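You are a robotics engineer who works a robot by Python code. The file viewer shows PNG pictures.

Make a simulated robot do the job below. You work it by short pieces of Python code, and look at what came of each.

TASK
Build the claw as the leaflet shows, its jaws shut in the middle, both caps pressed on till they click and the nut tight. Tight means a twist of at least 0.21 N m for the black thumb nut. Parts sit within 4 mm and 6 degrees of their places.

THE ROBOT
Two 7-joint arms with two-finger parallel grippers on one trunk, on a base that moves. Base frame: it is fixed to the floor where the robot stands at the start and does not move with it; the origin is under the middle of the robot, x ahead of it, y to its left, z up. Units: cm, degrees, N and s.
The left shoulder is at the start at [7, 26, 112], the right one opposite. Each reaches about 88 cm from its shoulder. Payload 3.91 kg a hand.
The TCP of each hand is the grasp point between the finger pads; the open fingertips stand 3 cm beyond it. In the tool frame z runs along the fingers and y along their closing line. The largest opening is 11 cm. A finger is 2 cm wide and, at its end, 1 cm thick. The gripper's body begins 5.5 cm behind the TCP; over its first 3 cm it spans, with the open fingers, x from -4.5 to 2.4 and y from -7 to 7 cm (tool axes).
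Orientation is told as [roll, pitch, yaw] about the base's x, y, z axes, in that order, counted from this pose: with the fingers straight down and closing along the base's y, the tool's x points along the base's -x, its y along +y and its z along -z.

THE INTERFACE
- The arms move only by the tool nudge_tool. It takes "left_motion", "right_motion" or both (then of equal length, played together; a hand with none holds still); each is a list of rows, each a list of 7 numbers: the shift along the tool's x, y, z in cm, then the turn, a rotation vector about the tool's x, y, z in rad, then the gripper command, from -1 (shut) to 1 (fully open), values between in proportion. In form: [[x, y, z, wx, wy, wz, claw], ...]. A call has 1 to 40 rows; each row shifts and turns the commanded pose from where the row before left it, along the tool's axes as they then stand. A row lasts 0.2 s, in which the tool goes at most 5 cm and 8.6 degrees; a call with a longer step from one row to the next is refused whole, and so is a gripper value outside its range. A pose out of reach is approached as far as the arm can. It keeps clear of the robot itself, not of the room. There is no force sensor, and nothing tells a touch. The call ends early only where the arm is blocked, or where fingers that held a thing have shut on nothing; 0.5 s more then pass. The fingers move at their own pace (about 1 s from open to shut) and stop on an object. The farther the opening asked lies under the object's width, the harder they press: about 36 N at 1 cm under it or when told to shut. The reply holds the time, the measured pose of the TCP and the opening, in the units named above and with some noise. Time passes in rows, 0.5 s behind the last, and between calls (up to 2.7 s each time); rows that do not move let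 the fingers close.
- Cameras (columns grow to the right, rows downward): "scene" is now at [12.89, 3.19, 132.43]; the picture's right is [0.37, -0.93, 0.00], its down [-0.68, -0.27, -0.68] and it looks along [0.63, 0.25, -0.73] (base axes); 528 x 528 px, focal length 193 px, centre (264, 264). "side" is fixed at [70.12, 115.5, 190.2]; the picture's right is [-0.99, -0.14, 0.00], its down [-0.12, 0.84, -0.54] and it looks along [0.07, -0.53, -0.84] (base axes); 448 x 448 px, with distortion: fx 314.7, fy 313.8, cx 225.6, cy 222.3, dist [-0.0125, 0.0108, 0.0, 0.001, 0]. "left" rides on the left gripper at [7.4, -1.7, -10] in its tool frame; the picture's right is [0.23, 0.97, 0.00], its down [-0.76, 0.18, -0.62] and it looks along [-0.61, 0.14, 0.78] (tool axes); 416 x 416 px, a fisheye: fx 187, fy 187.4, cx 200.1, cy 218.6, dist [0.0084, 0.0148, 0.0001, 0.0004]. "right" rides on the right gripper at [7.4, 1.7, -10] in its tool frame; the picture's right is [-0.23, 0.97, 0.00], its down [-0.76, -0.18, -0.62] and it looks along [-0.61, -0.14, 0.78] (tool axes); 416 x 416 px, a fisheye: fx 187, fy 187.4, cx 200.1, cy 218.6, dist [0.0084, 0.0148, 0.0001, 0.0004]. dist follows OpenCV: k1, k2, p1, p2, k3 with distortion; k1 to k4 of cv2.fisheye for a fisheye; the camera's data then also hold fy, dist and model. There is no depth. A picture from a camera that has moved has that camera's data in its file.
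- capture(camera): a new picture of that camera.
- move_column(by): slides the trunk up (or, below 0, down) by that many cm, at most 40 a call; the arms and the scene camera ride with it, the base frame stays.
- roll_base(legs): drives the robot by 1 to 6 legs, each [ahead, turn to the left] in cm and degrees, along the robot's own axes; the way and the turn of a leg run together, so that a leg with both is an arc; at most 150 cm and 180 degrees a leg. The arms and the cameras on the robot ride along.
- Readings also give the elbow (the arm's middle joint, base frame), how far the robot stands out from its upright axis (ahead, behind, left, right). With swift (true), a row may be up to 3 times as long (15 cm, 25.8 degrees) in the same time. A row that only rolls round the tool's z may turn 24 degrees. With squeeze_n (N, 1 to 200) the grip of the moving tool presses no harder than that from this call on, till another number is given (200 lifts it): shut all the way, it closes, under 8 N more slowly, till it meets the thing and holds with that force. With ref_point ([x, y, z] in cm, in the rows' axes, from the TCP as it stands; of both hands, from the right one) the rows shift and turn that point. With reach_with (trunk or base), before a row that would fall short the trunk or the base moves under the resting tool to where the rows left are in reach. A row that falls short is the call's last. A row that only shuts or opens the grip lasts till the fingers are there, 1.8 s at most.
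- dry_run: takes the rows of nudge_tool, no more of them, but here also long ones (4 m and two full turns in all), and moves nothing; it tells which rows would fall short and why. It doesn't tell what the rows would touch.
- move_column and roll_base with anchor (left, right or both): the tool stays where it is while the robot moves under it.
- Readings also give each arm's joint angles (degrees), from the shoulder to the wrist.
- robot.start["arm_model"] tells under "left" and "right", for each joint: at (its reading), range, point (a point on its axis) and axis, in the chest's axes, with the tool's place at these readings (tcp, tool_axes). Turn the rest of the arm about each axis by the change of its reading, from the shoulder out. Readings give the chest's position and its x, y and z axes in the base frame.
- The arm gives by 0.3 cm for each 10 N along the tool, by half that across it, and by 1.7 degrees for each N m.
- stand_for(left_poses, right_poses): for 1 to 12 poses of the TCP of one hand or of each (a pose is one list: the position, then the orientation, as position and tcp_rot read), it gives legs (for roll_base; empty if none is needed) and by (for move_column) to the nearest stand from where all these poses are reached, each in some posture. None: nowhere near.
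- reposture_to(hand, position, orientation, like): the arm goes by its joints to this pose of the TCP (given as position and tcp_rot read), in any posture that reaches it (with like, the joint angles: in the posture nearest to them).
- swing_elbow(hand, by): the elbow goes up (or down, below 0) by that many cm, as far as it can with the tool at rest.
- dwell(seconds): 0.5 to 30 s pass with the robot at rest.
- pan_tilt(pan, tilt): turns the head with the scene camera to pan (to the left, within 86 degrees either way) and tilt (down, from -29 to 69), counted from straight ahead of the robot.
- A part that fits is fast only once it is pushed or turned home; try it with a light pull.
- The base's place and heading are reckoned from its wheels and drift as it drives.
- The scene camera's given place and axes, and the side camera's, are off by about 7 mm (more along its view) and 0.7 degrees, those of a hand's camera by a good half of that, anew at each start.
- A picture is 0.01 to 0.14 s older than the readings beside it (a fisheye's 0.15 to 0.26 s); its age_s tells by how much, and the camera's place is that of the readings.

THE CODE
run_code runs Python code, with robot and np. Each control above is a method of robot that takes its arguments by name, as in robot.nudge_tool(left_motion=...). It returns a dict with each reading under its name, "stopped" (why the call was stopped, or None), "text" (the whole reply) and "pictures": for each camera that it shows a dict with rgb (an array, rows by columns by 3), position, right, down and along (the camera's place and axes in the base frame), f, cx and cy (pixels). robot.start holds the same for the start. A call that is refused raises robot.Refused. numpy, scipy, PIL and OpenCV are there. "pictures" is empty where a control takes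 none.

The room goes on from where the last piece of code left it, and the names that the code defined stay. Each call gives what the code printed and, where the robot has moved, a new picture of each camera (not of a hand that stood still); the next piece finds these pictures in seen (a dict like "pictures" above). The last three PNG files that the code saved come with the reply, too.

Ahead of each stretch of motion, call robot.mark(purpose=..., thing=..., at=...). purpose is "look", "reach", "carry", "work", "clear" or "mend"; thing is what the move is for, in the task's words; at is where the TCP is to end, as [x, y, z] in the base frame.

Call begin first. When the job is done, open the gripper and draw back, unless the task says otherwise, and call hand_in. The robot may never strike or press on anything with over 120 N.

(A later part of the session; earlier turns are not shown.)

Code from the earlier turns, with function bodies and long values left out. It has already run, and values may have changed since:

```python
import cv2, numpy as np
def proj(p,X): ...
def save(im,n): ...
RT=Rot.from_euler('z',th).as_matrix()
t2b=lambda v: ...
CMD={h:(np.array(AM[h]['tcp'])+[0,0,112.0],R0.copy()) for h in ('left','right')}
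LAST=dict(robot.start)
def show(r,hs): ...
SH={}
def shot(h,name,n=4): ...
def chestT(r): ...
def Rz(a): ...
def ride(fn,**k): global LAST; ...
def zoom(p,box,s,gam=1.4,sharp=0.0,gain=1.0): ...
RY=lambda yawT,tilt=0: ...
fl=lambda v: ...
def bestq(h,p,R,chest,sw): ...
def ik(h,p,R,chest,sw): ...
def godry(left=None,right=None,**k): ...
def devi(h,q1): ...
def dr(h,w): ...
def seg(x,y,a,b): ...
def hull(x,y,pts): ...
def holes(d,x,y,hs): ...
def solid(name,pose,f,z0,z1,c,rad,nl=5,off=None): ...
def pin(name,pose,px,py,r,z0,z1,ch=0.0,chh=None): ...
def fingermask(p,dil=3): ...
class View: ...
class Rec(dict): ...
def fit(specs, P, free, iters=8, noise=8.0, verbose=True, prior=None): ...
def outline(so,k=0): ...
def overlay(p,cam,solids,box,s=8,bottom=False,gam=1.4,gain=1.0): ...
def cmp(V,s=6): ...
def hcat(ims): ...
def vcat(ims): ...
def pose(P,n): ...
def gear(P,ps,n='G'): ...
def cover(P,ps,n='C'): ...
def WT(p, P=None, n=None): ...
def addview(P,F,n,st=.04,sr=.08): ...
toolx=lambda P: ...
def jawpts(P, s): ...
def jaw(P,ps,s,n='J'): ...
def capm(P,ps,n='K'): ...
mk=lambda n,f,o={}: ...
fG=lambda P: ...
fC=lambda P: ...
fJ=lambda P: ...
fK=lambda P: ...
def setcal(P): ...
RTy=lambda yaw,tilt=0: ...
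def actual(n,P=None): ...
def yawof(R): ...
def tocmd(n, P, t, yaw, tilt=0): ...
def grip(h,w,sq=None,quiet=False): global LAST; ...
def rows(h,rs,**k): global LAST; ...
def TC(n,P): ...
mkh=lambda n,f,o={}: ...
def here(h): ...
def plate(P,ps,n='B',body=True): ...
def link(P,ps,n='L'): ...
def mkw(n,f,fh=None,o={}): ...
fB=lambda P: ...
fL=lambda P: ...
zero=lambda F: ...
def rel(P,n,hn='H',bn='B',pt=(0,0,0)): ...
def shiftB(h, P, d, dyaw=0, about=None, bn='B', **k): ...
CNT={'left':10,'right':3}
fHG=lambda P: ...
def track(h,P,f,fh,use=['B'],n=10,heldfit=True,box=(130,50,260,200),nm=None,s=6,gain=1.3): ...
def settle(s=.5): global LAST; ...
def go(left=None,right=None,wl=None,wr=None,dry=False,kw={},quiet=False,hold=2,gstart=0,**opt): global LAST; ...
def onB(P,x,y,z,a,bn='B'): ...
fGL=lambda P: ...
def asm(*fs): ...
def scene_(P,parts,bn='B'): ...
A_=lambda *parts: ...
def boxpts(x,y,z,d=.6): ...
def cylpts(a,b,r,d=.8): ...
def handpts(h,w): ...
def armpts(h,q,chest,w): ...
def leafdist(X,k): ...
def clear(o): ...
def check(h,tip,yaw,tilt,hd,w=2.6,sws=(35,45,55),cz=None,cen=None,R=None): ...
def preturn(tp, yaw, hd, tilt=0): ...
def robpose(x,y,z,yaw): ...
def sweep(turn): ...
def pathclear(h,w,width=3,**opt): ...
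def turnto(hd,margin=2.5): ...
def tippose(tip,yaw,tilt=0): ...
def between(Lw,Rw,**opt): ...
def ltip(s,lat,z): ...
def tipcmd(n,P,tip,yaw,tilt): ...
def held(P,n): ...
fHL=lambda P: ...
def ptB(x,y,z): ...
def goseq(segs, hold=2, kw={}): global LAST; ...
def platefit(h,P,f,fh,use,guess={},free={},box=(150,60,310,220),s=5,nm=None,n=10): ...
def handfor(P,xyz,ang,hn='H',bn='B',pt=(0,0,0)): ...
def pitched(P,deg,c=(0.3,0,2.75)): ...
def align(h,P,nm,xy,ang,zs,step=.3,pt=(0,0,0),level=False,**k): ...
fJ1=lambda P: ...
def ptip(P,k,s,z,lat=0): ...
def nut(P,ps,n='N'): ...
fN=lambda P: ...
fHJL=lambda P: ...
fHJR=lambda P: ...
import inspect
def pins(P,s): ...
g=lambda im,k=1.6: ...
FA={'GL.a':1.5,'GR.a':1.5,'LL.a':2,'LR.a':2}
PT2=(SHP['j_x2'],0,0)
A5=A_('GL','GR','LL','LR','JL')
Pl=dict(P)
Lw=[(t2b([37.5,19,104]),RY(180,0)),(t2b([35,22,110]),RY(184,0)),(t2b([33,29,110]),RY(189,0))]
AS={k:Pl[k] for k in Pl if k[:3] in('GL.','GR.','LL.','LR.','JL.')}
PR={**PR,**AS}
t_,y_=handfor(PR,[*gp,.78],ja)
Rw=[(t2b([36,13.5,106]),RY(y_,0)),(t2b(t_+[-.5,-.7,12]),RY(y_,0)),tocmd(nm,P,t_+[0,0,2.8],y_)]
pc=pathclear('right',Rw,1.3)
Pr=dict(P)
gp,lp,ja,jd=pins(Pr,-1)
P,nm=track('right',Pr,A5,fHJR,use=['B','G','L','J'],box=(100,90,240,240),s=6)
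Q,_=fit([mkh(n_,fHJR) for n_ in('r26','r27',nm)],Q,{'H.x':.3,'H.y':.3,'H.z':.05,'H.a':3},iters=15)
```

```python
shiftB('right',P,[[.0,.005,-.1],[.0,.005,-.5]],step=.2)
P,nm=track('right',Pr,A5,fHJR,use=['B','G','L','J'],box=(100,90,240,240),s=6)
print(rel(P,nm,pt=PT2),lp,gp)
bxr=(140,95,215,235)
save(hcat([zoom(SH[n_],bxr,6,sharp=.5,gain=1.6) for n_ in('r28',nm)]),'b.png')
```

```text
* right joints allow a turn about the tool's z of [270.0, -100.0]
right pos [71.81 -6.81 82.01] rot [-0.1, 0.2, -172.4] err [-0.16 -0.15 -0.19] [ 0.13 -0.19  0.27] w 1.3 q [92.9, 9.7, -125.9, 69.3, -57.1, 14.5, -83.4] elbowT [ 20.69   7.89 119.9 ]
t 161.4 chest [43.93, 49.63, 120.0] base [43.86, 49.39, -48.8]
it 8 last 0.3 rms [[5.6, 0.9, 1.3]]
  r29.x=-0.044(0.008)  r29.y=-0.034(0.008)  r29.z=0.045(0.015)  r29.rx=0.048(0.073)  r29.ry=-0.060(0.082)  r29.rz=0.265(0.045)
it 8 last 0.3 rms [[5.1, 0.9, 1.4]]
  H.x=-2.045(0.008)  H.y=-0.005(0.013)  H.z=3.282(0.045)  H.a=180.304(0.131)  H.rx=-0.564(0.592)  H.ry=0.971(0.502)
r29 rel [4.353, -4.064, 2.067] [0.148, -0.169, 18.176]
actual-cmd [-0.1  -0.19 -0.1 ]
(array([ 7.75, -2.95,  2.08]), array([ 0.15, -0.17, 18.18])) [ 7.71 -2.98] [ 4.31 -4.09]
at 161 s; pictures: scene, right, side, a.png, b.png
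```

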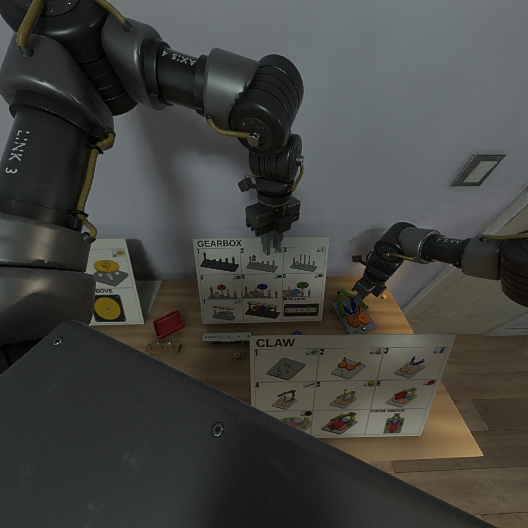

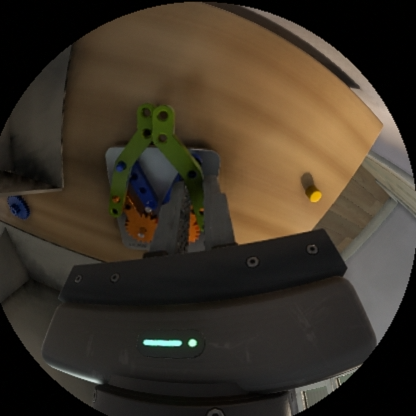

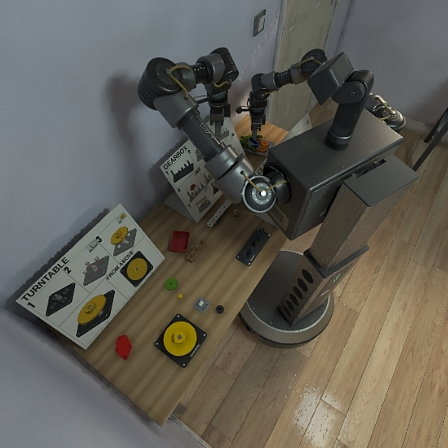

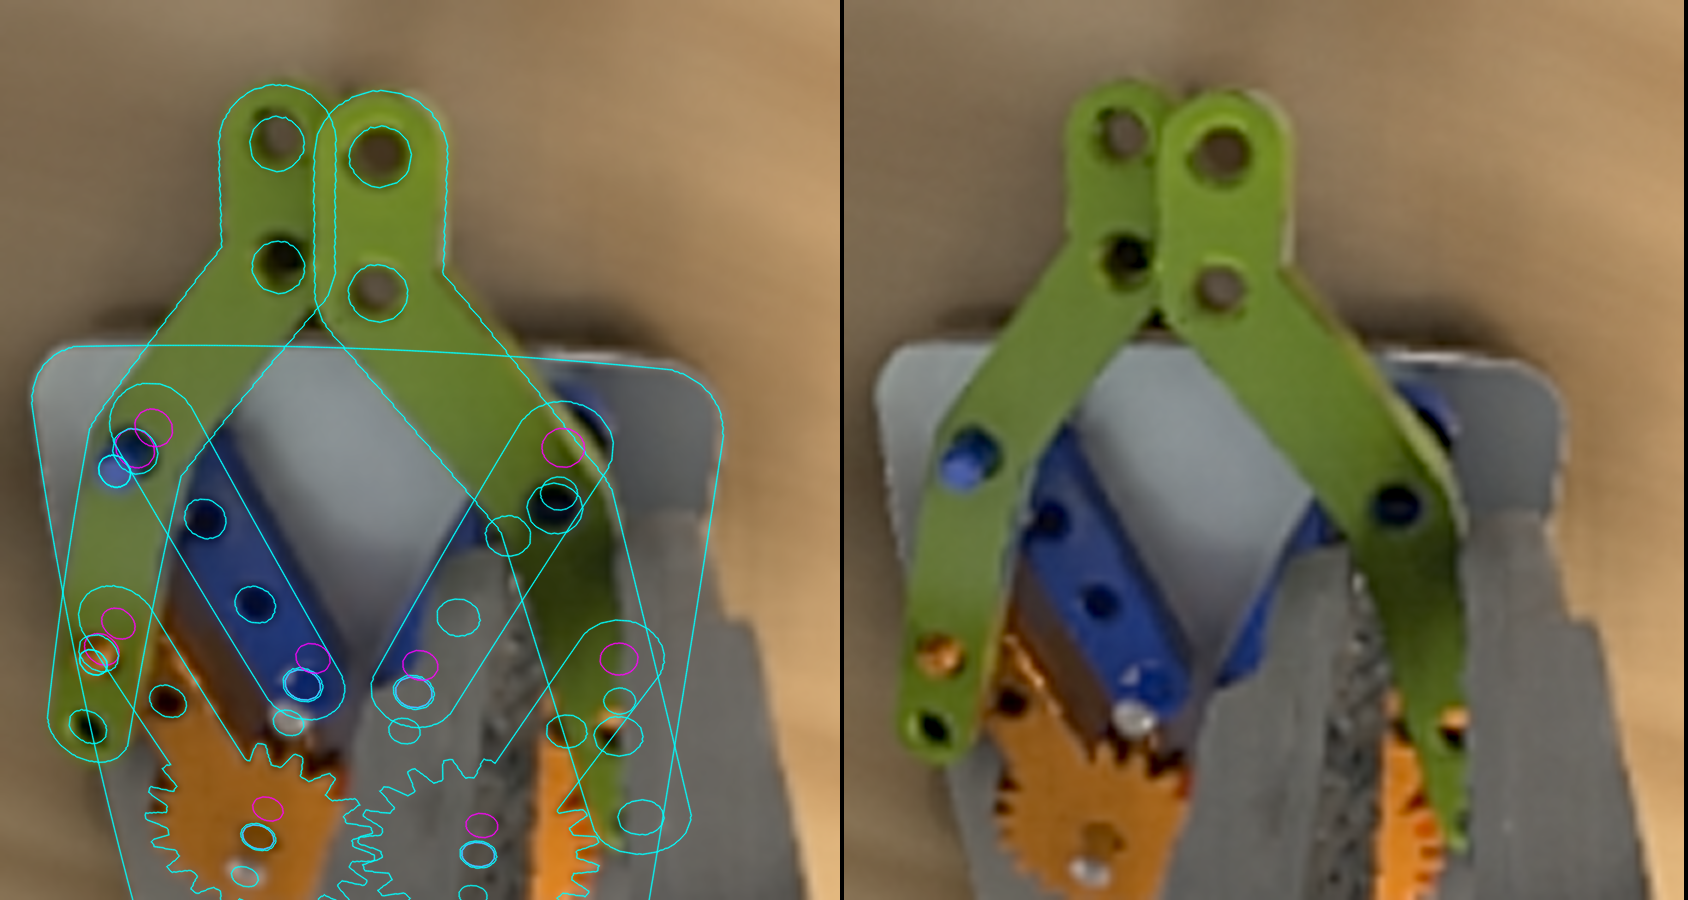

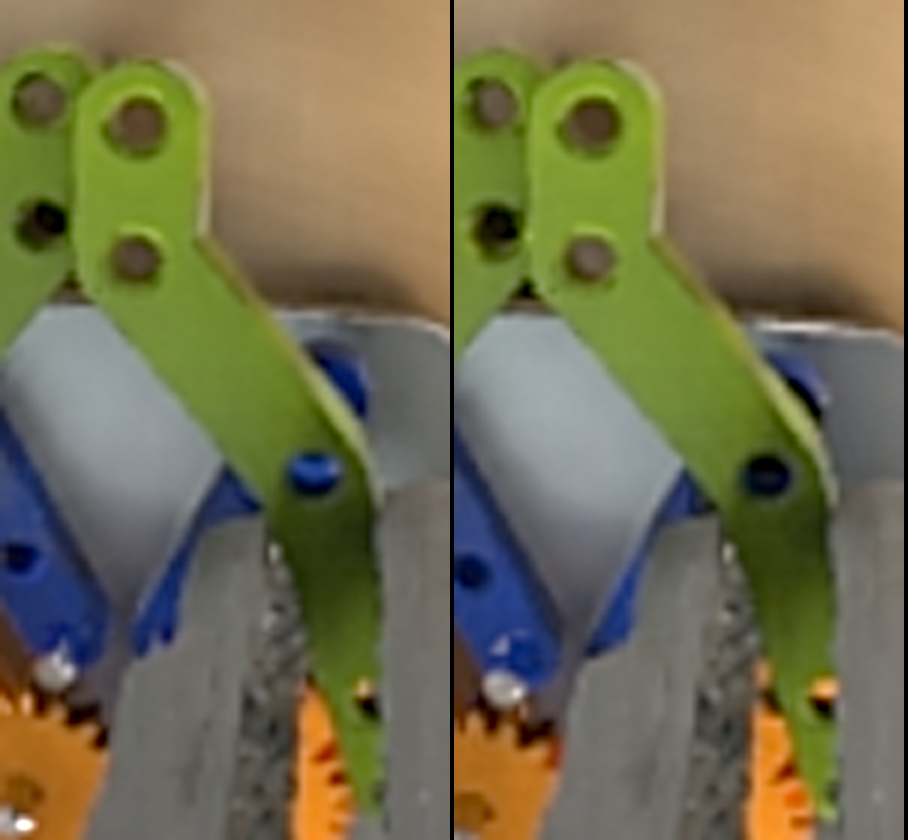

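```python
shiftB('right',P,[[-.02,-.035,-.12],[-.02,-.035,-.65]],step=.22)
P,nm=track('right',Pr,A5,fHJR,use=['B','G','L','J'],box=(100,90,240,240),s=6)
print(rel(P,nm,pt=PT2),lp,gp)
save(hcat([zoom(SH[n_],bxr,6,sharp=.5,gain=1.6) for n_ in('r28',nm)]),'b.png')
```

```text
* right joints allow a turn about the tool's z of [270.0, -100.0]
right pos [71.83 -6.74 81.47] rot [-0.1, 0.1, -172.4] err [-0.11 -0.05 -0.08] [ 0.11 -0.09  0.27] w 1.3 q [92.2, 9.5, -126.1, 68.6, -56.7, 14.4, -83.6] elbowT [ 20.99   8.21 119.24]
t 162.7 chest [43.92, 49.65, 120.01] base [43.86, 49.39, -48.8]
it 10 last 0.3 rms [[6.1, 0.7, 1.4]]
  r30.x=-0.005(0.007)  r30.y=-0.125(0.007)  r30.z=-0.048(0.012)  r30.rx=-0.045(0.061)  r30.ry=-0.136(0.077)  r30.rz=0.189(0.040)
it 4 last 0.3 rms [[5.2, 0.6, 1.3]]
  H.x=-2.051(0.008)  H.y=0.015(0.013)  H.z=3.200(0.045)  H.a=180.503(0.127)  H.rx=-0.237(0.656)  H.ry=1.998(0.487)
r30 rel [4.351, -4.089, 1.409] [0.06, -0.142, 18.097]
actual-cmd [-0.08 -0.17 -0.11]
(array([ 7.75, -2.98,  1.42]), array([ 0.06, -0.14, 18.1 ])) [ 7.71 -2.98] [ 4.31 -4.09]
at 163 s; pictures: scene, right, side, a.png, b.png
```

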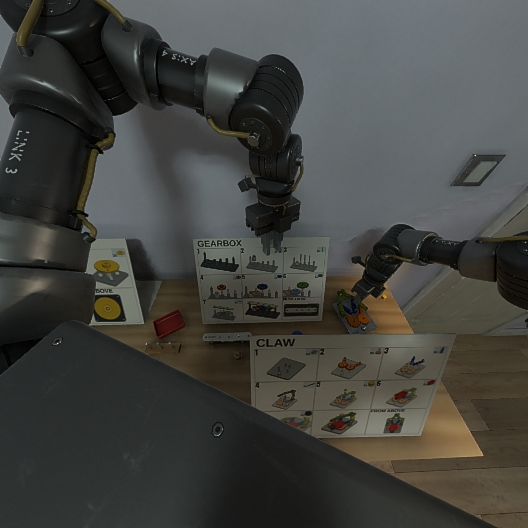

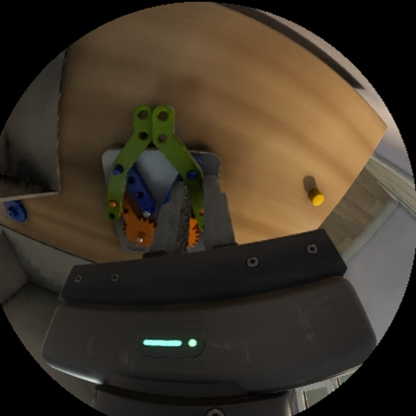

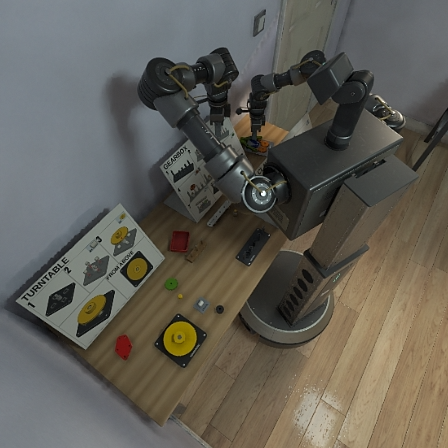

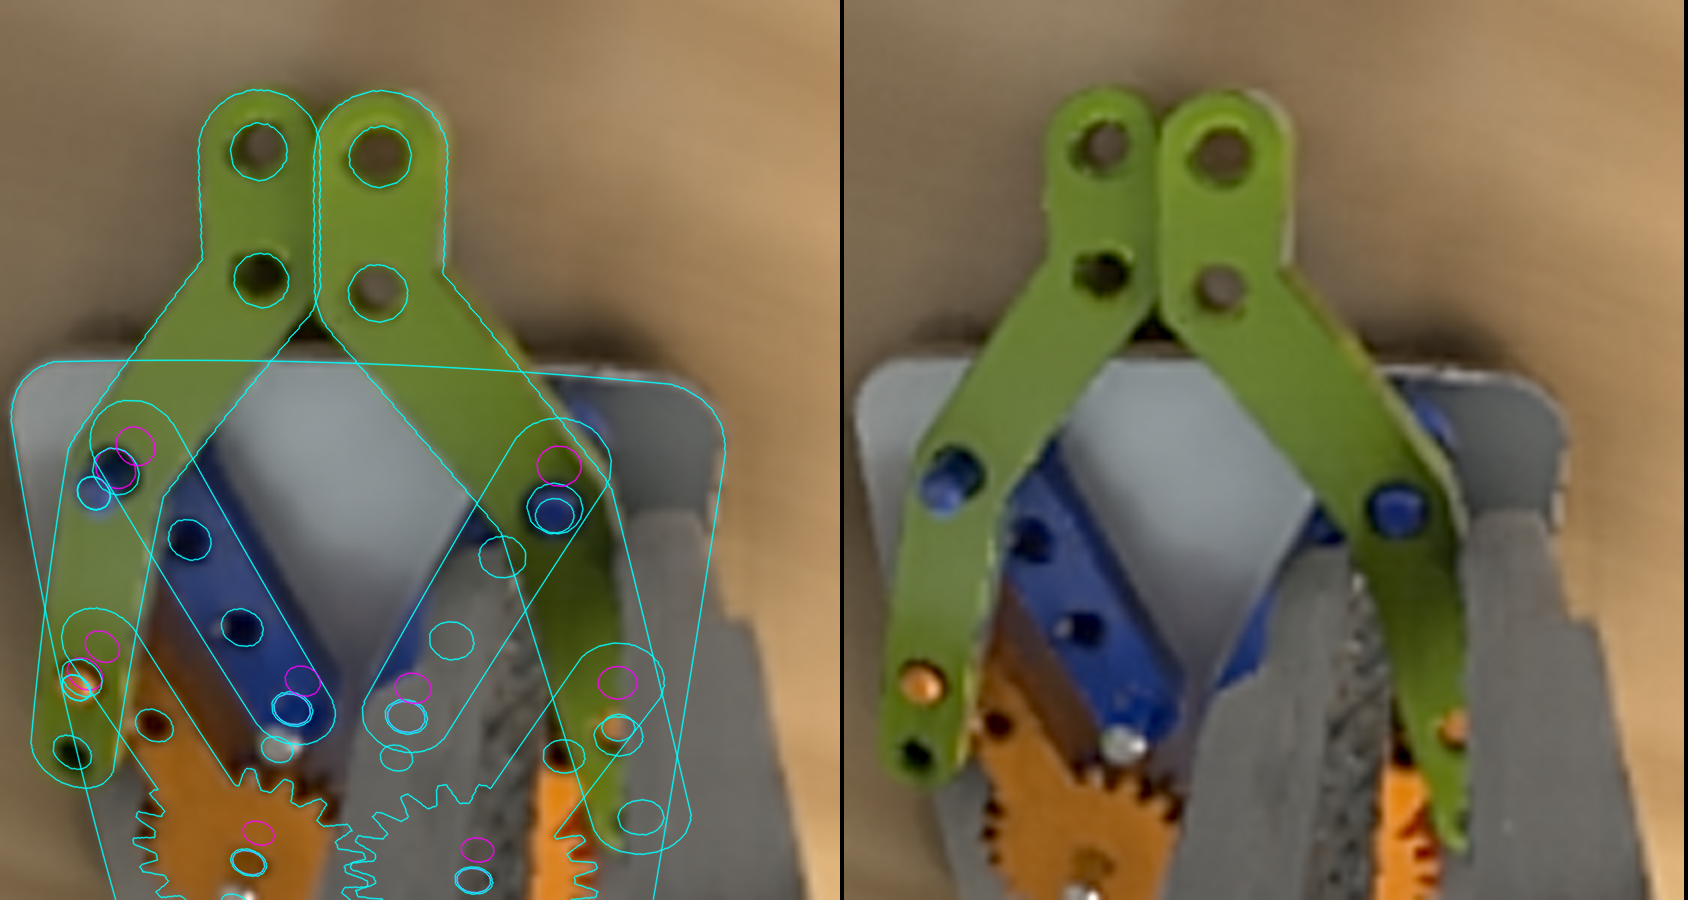

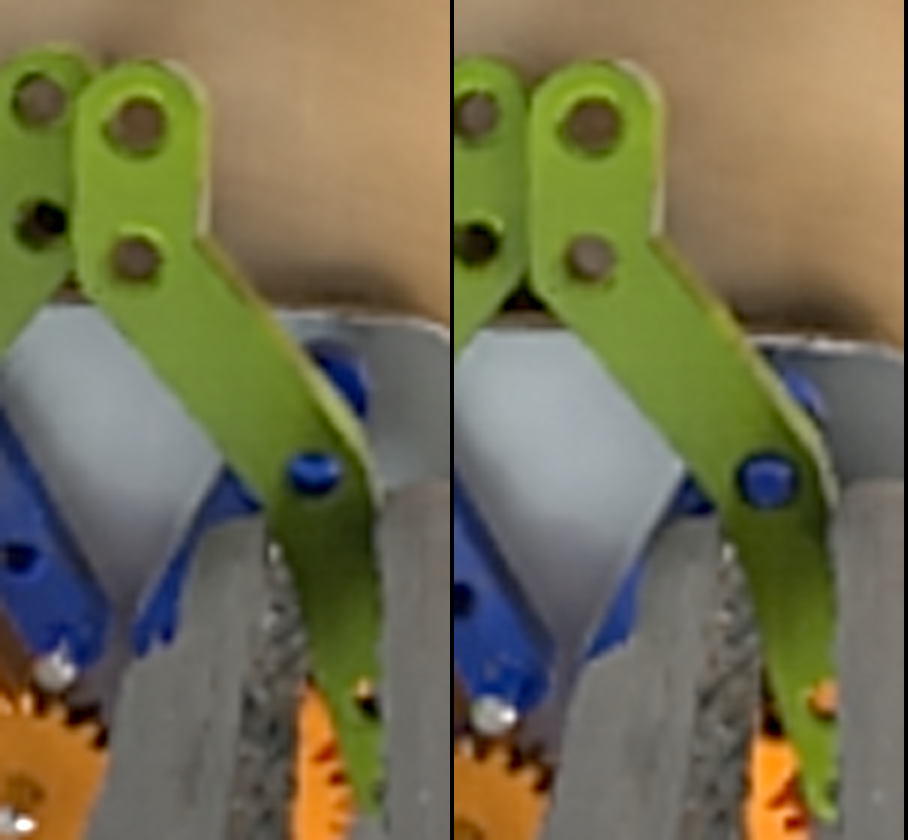

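```python
shiftB('right',P,[[-.01,.0,-.2],[-.01,.0,-.62]],step=.3)
P,nm=track('right',Pr,A5,fHJR,use=['B','G','L','J'],box=(95,90,235,240),s=6)
print(rel(P,nm,pt=PT2),lp,gp)
```

```text
* right joints allow a turn about the tool's z of [270.0, -100.0]
right pos [71.91 -6.8  80.81] rot [0.1, 0.0, -172.3] err [-0.02 -0.11 -0.12] [-0.1  -0.01  0.37] w 1.3 q [91.6, 9.2, -126.4, 68.0, -56.4, 14.2, -83.8] elbowT [ 20.99   8.39 118.98]
t 164.0 chest [43.92, 49.66, 120.01] base [43.86, 49.39, -48.8]
it 11 last 0.3 rms [[6.3, 1.1, 1.5]]
  r31.x=-0.153(0.006)  r31.y=-0.093(0.006)  r31.z=0.070(0.012)  r31.rx=0.212(0.061)  r31.ry=-0.139(0.079)  r31.rz=0.068(0.037)
it 5 last 0.2 rms [[4.8, 0.8, 1.4]]
  H.x=-2.039(0.007)  H.y=0.004(0.012)  H.z=3.246(0.046)  H.a=180.440(0.104)  H.rx=-0.530(0.595)  H.ry=1.490(0.446)
r31 rel [4.331, -4.093, 0.892] [0.031, -0.194, 18.047]
actual-cmd [-0.1  -0.18 -0.  ]
(array([ 7.73, -2.99,  0.9 ]), array([ 0.03, -0.19, 18.05])) [ 7.71 -2.98] [ 4.31 -4.09]
at 164 s; pictures: scene, right, side, a.png
```

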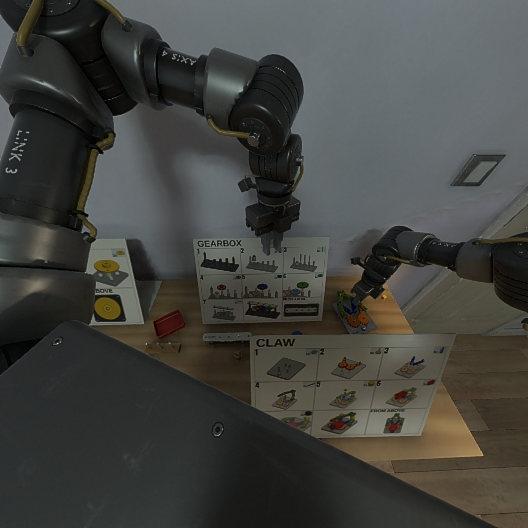

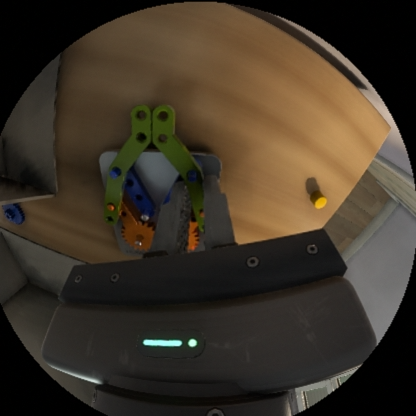

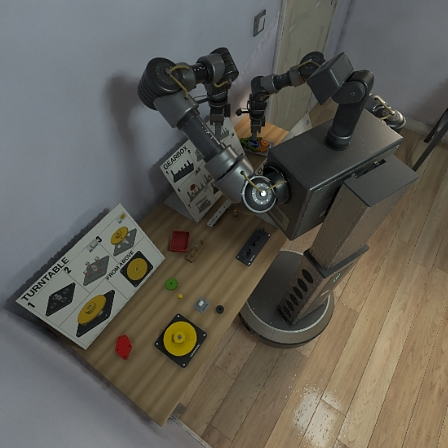

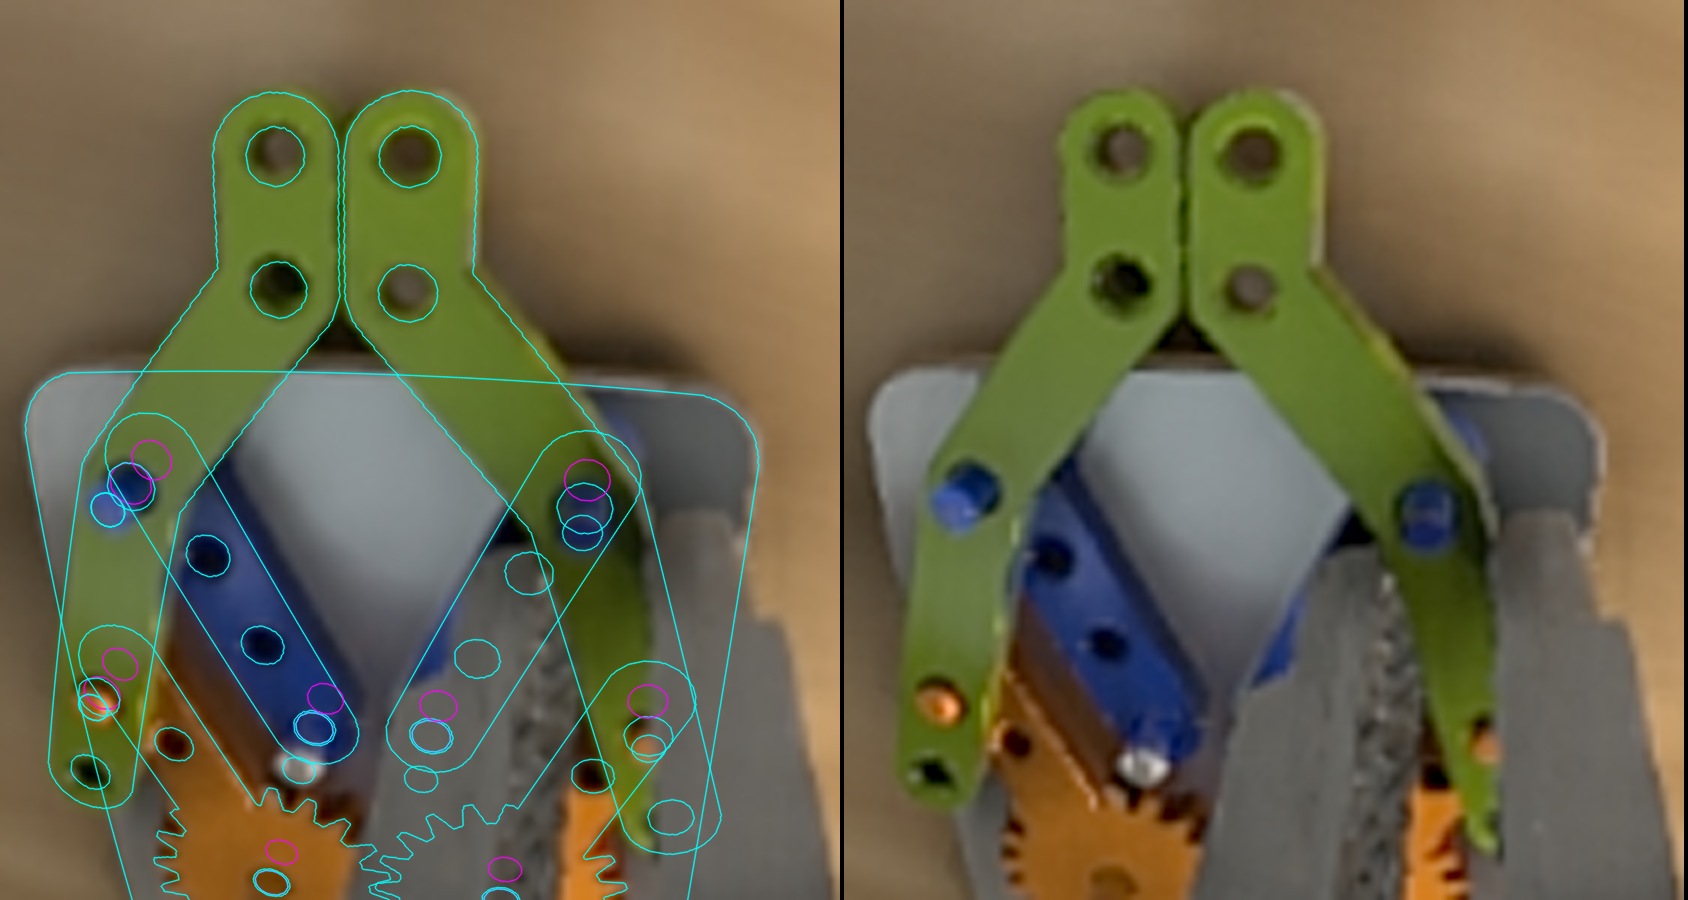

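```python
Q={**Pr,'K.x':44.1,'K.y':2.7,'tz':76.05};F={'K.x':.6,'K.y':.6,'tz':.1,'k_r':.1,'k_h':.2}
ns=['r26','r27','r29','r31']
for n_ in ns: addview(Q,F,n_,.06,.1)
Q,_=fit([mk(n_,fK) for n_ in ns],Q,F,iters=25)
def kbox(n_,Q,r=16):
    u=proj(WT(n_,Q),np.array([[Q['K.x'],Q['K.y'],Q['tz']+.5]]))[0];return (int(u[0])-r,int(u[1])-r,int(u[0])+r,int(u[1])+r)
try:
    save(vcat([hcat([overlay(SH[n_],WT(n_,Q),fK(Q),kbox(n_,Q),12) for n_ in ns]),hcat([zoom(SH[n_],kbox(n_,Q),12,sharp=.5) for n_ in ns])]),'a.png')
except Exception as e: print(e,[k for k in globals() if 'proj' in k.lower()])
QK=Q
for y in(215,235): print(y);check('right',[Q['K.x'],Q['K.y'],76.4],y,0,-22,w=3,sws=(45,))
```

```text
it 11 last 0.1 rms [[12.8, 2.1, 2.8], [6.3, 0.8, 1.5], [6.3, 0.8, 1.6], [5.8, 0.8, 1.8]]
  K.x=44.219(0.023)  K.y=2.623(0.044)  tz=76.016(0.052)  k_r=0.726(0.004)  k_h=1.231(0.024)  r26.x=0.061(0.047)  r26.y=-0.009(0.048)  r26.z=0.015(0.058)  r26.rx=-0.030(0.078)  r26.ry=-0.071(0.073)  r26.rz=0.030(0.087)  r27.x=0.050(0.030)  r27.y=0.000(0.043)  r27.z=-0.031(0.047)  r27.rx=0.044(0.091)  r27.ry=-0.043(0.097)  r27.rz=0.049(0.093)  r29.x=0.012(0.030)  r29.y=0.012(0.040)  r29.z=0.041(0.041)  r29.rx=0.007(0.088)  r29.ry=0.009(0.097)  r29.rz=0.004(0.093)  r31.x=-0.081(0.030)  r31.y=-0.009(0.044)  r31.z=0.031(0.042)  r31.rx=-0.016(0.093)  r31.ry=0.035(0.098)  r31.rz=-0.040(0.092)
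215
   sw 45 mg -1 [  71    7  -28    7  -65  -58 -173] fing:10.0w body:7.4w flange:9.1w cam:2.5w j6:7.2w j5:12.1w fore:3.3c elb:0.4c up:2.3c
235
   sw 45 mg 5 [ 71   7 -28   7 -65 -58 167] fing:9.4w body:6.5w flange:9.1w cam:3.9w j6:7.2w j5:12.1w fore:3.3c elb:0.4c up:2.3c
at 164 s; pictures: a.png
```

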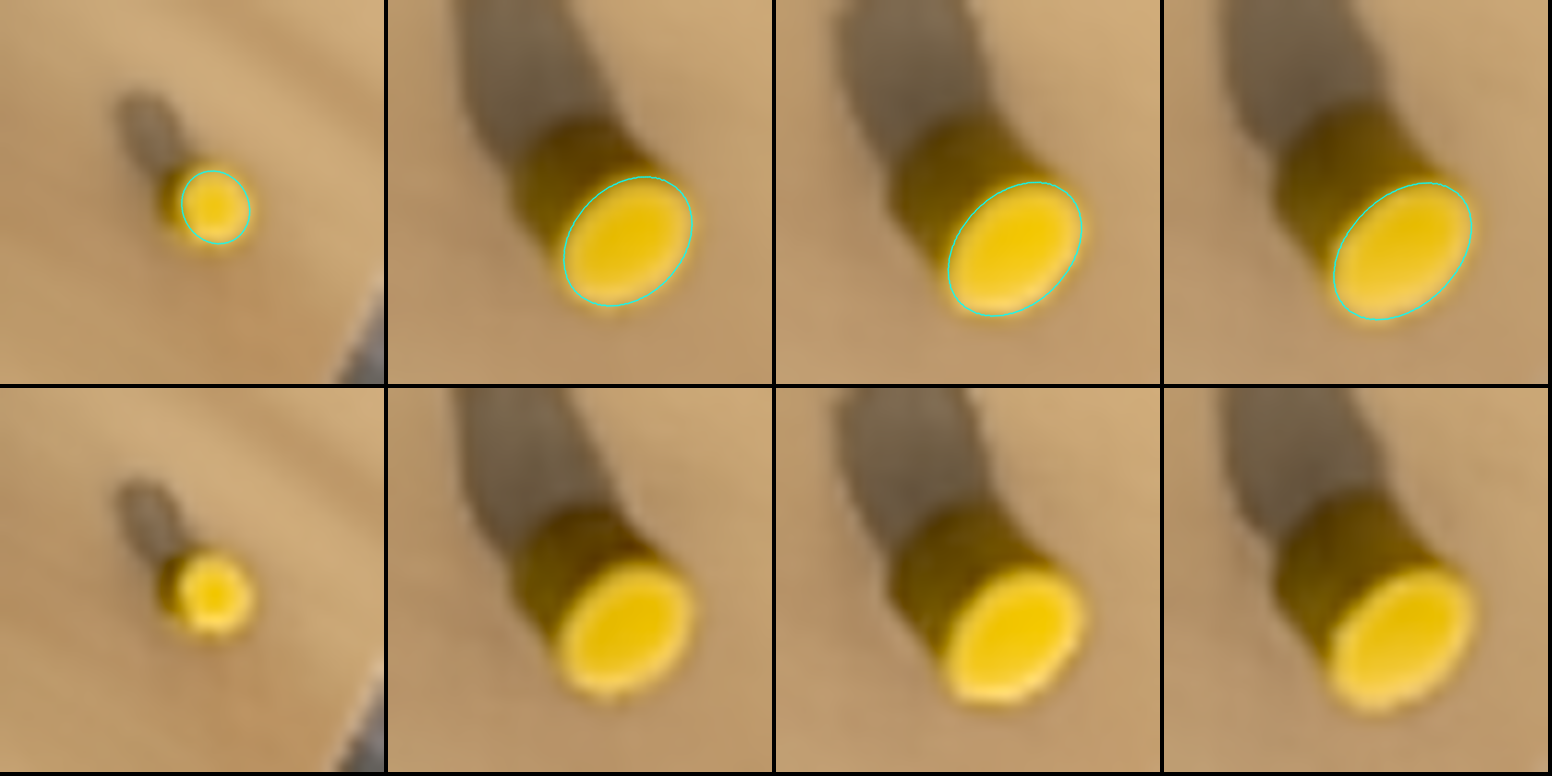

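```python
kt=np.array([QK['K.x'],QK['K.y'],76.35])
p0,R_=CMD['right']
for y in(215,230):
    Rw=[(p0+[0,0,3],R_),tippose(kt+[0,0,4],y),tippose(kt,y)]
    print(y,go(right=Rw,dry=True),pathclear('right',Rw,3))
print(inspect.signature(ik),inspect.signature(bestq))
for hd in(-22,-18,-14,-10):
    print(hd);check('right',kt,220,0,hd,w=3,sws=(30,45));check('right',[42.5,15.8,78.7],215,0,hd,w=3,sws=(35,45))
```

```text
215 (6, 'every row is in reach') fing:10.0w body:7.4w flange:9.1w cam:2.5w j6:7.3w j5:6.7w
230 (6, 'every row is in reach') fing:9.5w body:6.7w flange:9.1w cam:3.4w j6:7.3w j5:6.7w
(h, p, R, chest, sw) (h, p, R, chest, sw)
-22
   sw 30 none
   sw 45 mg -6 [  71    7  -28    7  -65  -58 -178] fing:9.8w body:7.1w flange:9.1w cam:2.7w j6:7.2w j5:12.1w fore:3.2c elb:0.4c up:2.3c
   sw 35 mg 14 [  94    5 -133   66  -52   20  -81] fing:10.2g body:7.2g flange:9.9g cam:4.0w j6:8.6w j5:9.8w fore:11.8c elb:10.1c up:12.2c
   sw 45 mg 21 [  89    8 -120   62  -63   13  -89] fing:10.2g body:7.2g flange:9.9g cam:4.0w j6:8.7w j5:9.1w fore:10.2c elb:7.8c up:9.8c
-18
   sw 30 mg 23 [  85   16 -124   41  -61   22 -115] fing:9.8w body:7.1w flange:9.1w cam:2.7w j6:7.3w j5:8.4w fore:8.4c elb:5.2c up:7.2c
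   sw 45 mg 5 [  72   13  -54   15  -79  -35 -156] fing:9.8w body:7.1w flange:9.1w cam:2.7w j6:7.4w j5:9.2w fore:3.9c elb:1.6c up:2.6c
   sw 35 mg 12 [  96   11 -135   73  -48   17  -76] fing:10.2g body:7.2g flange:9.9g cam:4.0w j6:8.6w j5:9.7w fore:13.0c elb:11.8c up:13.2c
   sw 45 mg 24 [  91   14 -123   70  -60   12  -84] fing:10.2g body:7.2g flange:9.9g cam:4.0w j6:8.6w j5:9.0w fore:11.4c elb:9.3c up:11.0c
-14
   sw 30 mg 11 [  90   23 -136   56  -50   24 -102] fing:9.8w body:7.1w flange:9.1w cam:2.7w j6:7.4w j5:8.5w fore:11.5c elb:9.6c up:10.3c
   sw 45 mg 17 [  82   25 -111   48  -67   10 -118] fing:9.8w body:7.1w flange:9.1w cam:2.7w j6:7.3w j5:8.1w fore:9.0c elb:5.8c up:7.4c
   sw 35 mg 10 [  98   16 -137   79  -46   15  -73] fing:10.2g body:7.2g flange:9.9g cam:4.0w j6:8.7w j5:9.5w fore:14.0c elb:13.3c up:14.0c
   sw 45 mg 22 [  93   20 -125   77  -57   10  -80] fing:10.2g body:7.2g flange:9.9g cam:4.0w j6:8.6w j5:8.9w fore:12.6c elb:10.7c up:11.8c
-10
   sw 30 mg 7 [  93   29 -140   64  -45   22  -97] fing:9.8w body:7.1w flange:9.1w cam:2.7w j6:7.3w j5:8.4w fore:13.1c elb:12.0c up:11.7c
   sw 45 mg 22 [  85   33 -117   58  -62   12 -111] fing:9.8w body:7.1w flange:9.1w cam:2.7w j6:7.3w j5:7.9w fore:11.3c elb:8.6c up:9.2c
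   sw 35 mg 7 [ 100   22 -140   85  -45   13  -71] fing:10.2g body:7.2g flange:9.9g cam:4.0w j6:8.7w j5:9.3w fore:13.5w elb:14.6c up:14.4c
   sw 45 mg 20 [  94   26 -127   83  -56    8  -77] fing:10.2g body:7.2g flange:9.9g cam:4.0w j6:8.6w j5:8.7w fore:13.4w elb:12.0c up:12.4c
at 164 s; pictures: scene, side
```

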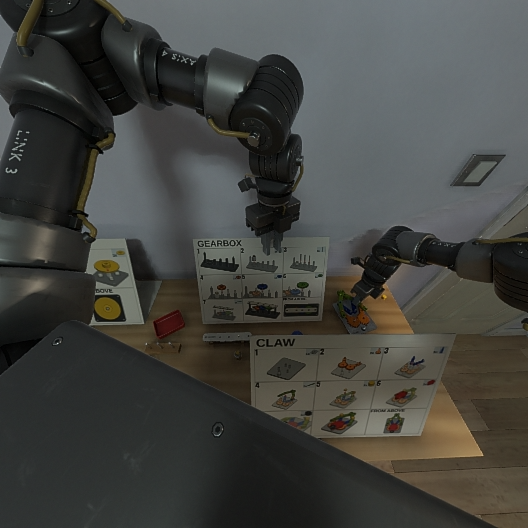

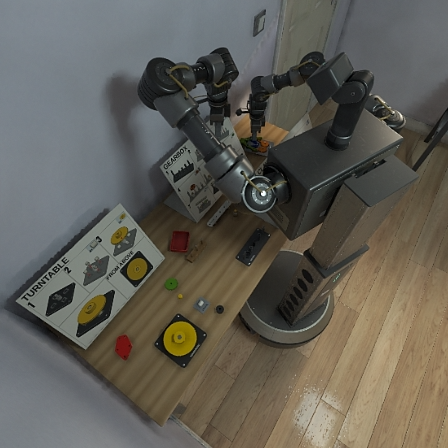

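```python
p0,R_=CMD['right'];Rb=RT@Rz(Pr['B.a']);p1=p0+Rb@[.03,.08,-.05]
robot.mark(purpose='work',thing='right green jaw (shut against the left)',at=fl(p1))
goseq([dict(right=[(p1,R_)],n=1)],hold=1)
robot.mark(purpose='clear',thing='right green jaw',at=fl(p1+RT@[0,-3,6]))
goseq([dict(right=[(p1,R_)],n=3,wr=2.1),dict(right=[(p1+[0,0,2.5],R_),(p1+RT@[0,-3,6],R_)],step=2.0,rnd=1)])
A6=A_('GL','GR','LL','LR','JL','JR')
FJ={'JL.x':.2,'JL.y':.2,'JL.a':2,'JR.x':.2,'JR.y':.2,'JR.a':2}
P,nm=platefit('right',{**Pr,'JR.x':4.34,'JR.y':-4.05,'JR.z':0,'JR.a':18},A6,None,['B','G','L','J'],free={**FA,**FJ},box=(80,80,220,230),s=6)
Pr=dict(P)
def tips(P):
    o=[]
    for n,s in(('JL',1),('JR',-1)):
        o.append([(np.array([P[n+'.x'],P[n+'.y']])+Rz(P[n+'.a'])[:2,:2]@np.array(q)) for q in jawpts(P,s)[2:]])
    return np.round(o,3)
print(tips(P))
```

```text
  * right joints allow a turn about the tool's z of [270.0, -100.0]
right pos [71.92 -6.77 80.81] rot [0.2, 0.1, -172.2] err [-0.05 -0.15 -0.07] [-0.19 -0.13  0.47] w 1.3 q [91.6, 9.2, -126.3, 68.2, -56.4, 14.0, -83.7] elbowT [ 20.99   8.39 118.98]
t 164.5 chest [43.92, 49.65, 120.01] base [43.86, 49.39, -48.8]
  * right joints allow a turn about the tool's z of [270.0, -100.0]
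right pos [70.38 -9.29 86.79] rot [0.2, 0.1, -172.2] err [-0.25  0.01 -0.09] [-0.19 -0.13  0.47] w 2.1 q [98.0, 12.9, -125.5, 71.4, -59.9, 17.5, -85.6] elbowT [ 19.77   6.06 123.36]
t 167.1 chest [43.93, 49.64, 120.01] base [43.86, 49.39, -48.8]
it 6 last 0.3 rms [[5.8, 0.9, 1.3]]
  B.x=34.083(0.016)  B.y=16.352(0.016)  B.a=16.397(0.123)  B.z=76.857(0.019)  GL.a=24.572(0.186)  GR.a=-25.403(0.163)  LL.a=25.079(0.258)  LR.a=-25.028(0.182)  JL.x=4.317(0.013)  JL.y=3.921(0.013)  JL.a=-17.286(0.142)  JR.x=4.368(0.012)  JR.y=-4.045(0.010)  JR.a=18.230(0.123)  r32.x=0.000(0.001)  r32.y=0.000(0.001)  r32.z=0.000(0.001)  r32.rx=0.129(0.066)  r32.ry=0.037(0.077)  r32.rz=0.024(0.093)
[[[ 7.73  2.86]
  [10.35  0.71]
  [11.92  0.73]]

 [[ 7.76 -2.93]
  [10.34 -0.74]
  [11.92 -0.73]]]
at 167 s; pictures: scene, right, side, a.png
```

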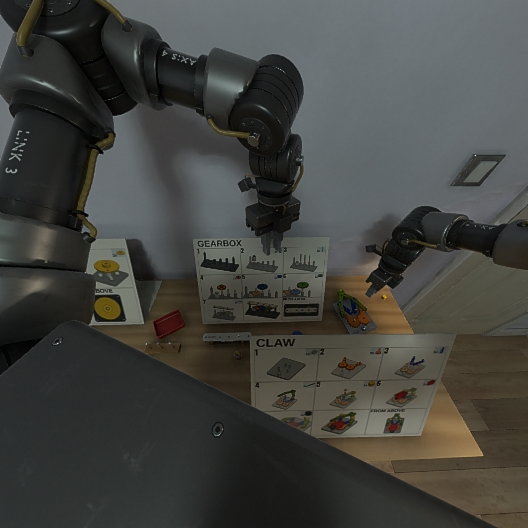

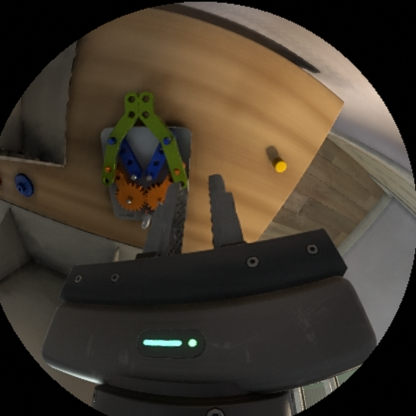

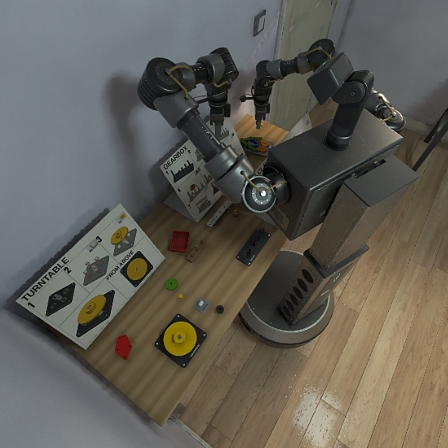

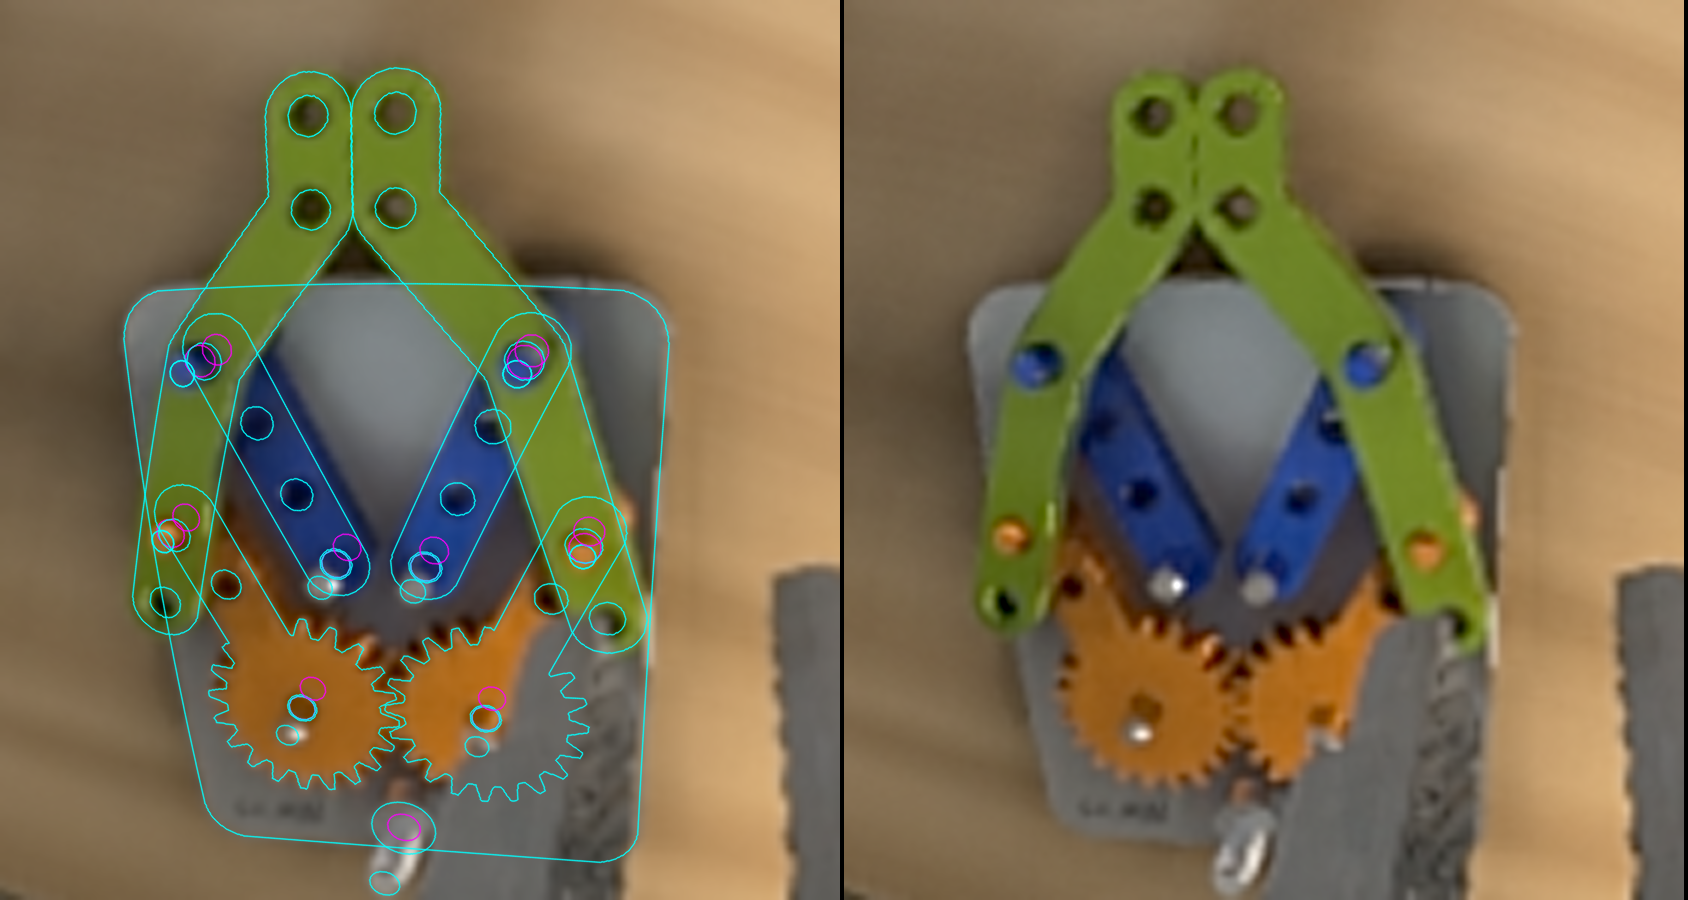

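```python
def turnA(hd,anchor):
    d=hd-(chestT(LAST)[1]+26.7);keep={h:CMD[h] for h in CMD if anchor in(h,'both')}
    r=ride(robot.roll_base,legs=[[0,float(round(d,1))]],anchor=anchor);CMD.update(keep);show(r,CMD)
    if r['stopped']: raise RuntimeError(r['text'])
    return r
sweep(8)
robot.mark(purpose='reach',thing='yellow cap',at=fl(tippose(kt,220)[0]))
turnA(-14,'right')
Rw=[tippose(kt+[-1,3,7],220),tippose(kt+[0,0,2.5],224)]
print(pathclear('right',Rw,3))
godry(right=Rw,wr=3.0)
CNT['right']+=1;nm='r%d'%CNT['right'];shot('right',nm,10)
Q={**Pr,**{k:QK[k] for k in('K.x','K.y','tz','k_r','k_h')}};F={'K.x':.8,'K.y':.8,'tz':.03,'k_r':.03,'k_h':.1};addview(Q,F,nm,.001,.1)
Q,_=fit([mk(nm,fK)],Q,F,iters=25)
save(hcat([overlay(SH[nm],WT(nm,Q),fK(Q),kbox(nm,Q,30),12),zoom(SH[nm],kbox(nm,Q,30),12,sharp=.5)]),'b.png')
print(actual(nm,Q))
```

```text
left fing:9.4g body:11.4w flange:13.5w cam:9.3w j6:12.0w j5:14.4w fore:12.1w elb:8.7w up:13.4w
right fing:5.7g body:2.1g flange:4.6g cam:-0.2w j6:3.5g j5:4.8w fore:10.1w elb:13.3c up:14.2c
left pos [ 87.58  29.91 109.85] rot [0.3, -0.3, -166.4] err [-0.47  0.05 -0.15] [-0.36  0.22 -0.44] w 2.1 q [126.1, 20.1, -108.4, 113.5, -71.1, 28.7, 57.1] elbowT [ 35.44  78.66 140.99]
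right pos [70.44 -9.38 86.75] rot [0.3, 0.3, -172.3] err [-8.22 -4.44 -0.13] [-0.23 -0.35 -7.74] w 2.1 q [99.7, 26.7, -124.9, 83.6, -60.2, 11.5, -81.0] elbowT [ 21.24   3.21 123.8 ]
t 169.2 chest [43.91, 49.64, 120.01] base [43.41, 49.93, -40.7]
[[0.7587, -0.6515, -0.0002], [0.6515, 0.7587, 0.0001], [0.0001, -0.0002, 1.0]] -40.652873820645645 T [ -9.21  52.61 120.01] -13.952873820645646
left pos [ 87.58  29.91 109.85] rot [0.3, -0.3, -166.4] err [-0.47  0.05 -0.15] [-0.36  0.22 -0.44] w 2.1 q [126.1, 20.1, -108.4, 113.5, -71.1, 28.7, 57.1] elbowT [ 35.44  78.66 140.99]
right pos [70.44 -9.38 86.75] rot [0.3, 0.3, -172.3] err [-0.19 -0.08 -0.13] [-0.26 -0.34  0.37] w 2.1 q [99.7, 26.7, -124.9, 83.6, -60.2, 11.5, -81.0] elbowT [ 21.24   3.21 123.8 ]
t 169.2 chest [43.91, 49.64, 120.01] base [43.41, 49.93, -40.7]
fing:9.7w body:6.9w flange:9.1w cam:3.0w j6:7.3w j5:6.7w
  * right joints allow a turn about the tool's z of [300.0, -70.0]
right pos [ 68.98 -19.12  81.91] rot [0.3, 0.3, -162.1] err [-0.2  -0.09  0.06] [-0.2  -0.38  0.6 ] w 3.0 q [91.1, 25.6, -126.9, 57.5, -58.1, 19.3, -111.4] elbowT [ 22.     3.31 118.45]
t 170.8 chest [43.61, 49.65, 119.8] base [43.41, 49.93, -40.7]
it 5 last 0.2 rms [[5.6, 0.8, 1.3]]
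  K.x=44.139(0.024)  K.y=2.592(0.016)  tz=76.014(0.029)  k_r=0.732(0.006)  k_h=1.277(0.049)  r33.x=-0.000(0.001)  r33.y=-0.000(0.001)  r33.z=0.000(0.001)  r33.rx=-0.021(0.098)  r33.ry=0.003(0.100)  r33.rz=0.000(0.100)
(array([44.11,  2.5 , 81.92]), array([[ 0.71,  0.7 ,  0.01],
       [ 0.7 , -0.71,  0.  ],
       [ 0.01,  0.  , -1.  ]]))
at 171 s; pictures: scene, right, left, side, b.png
```

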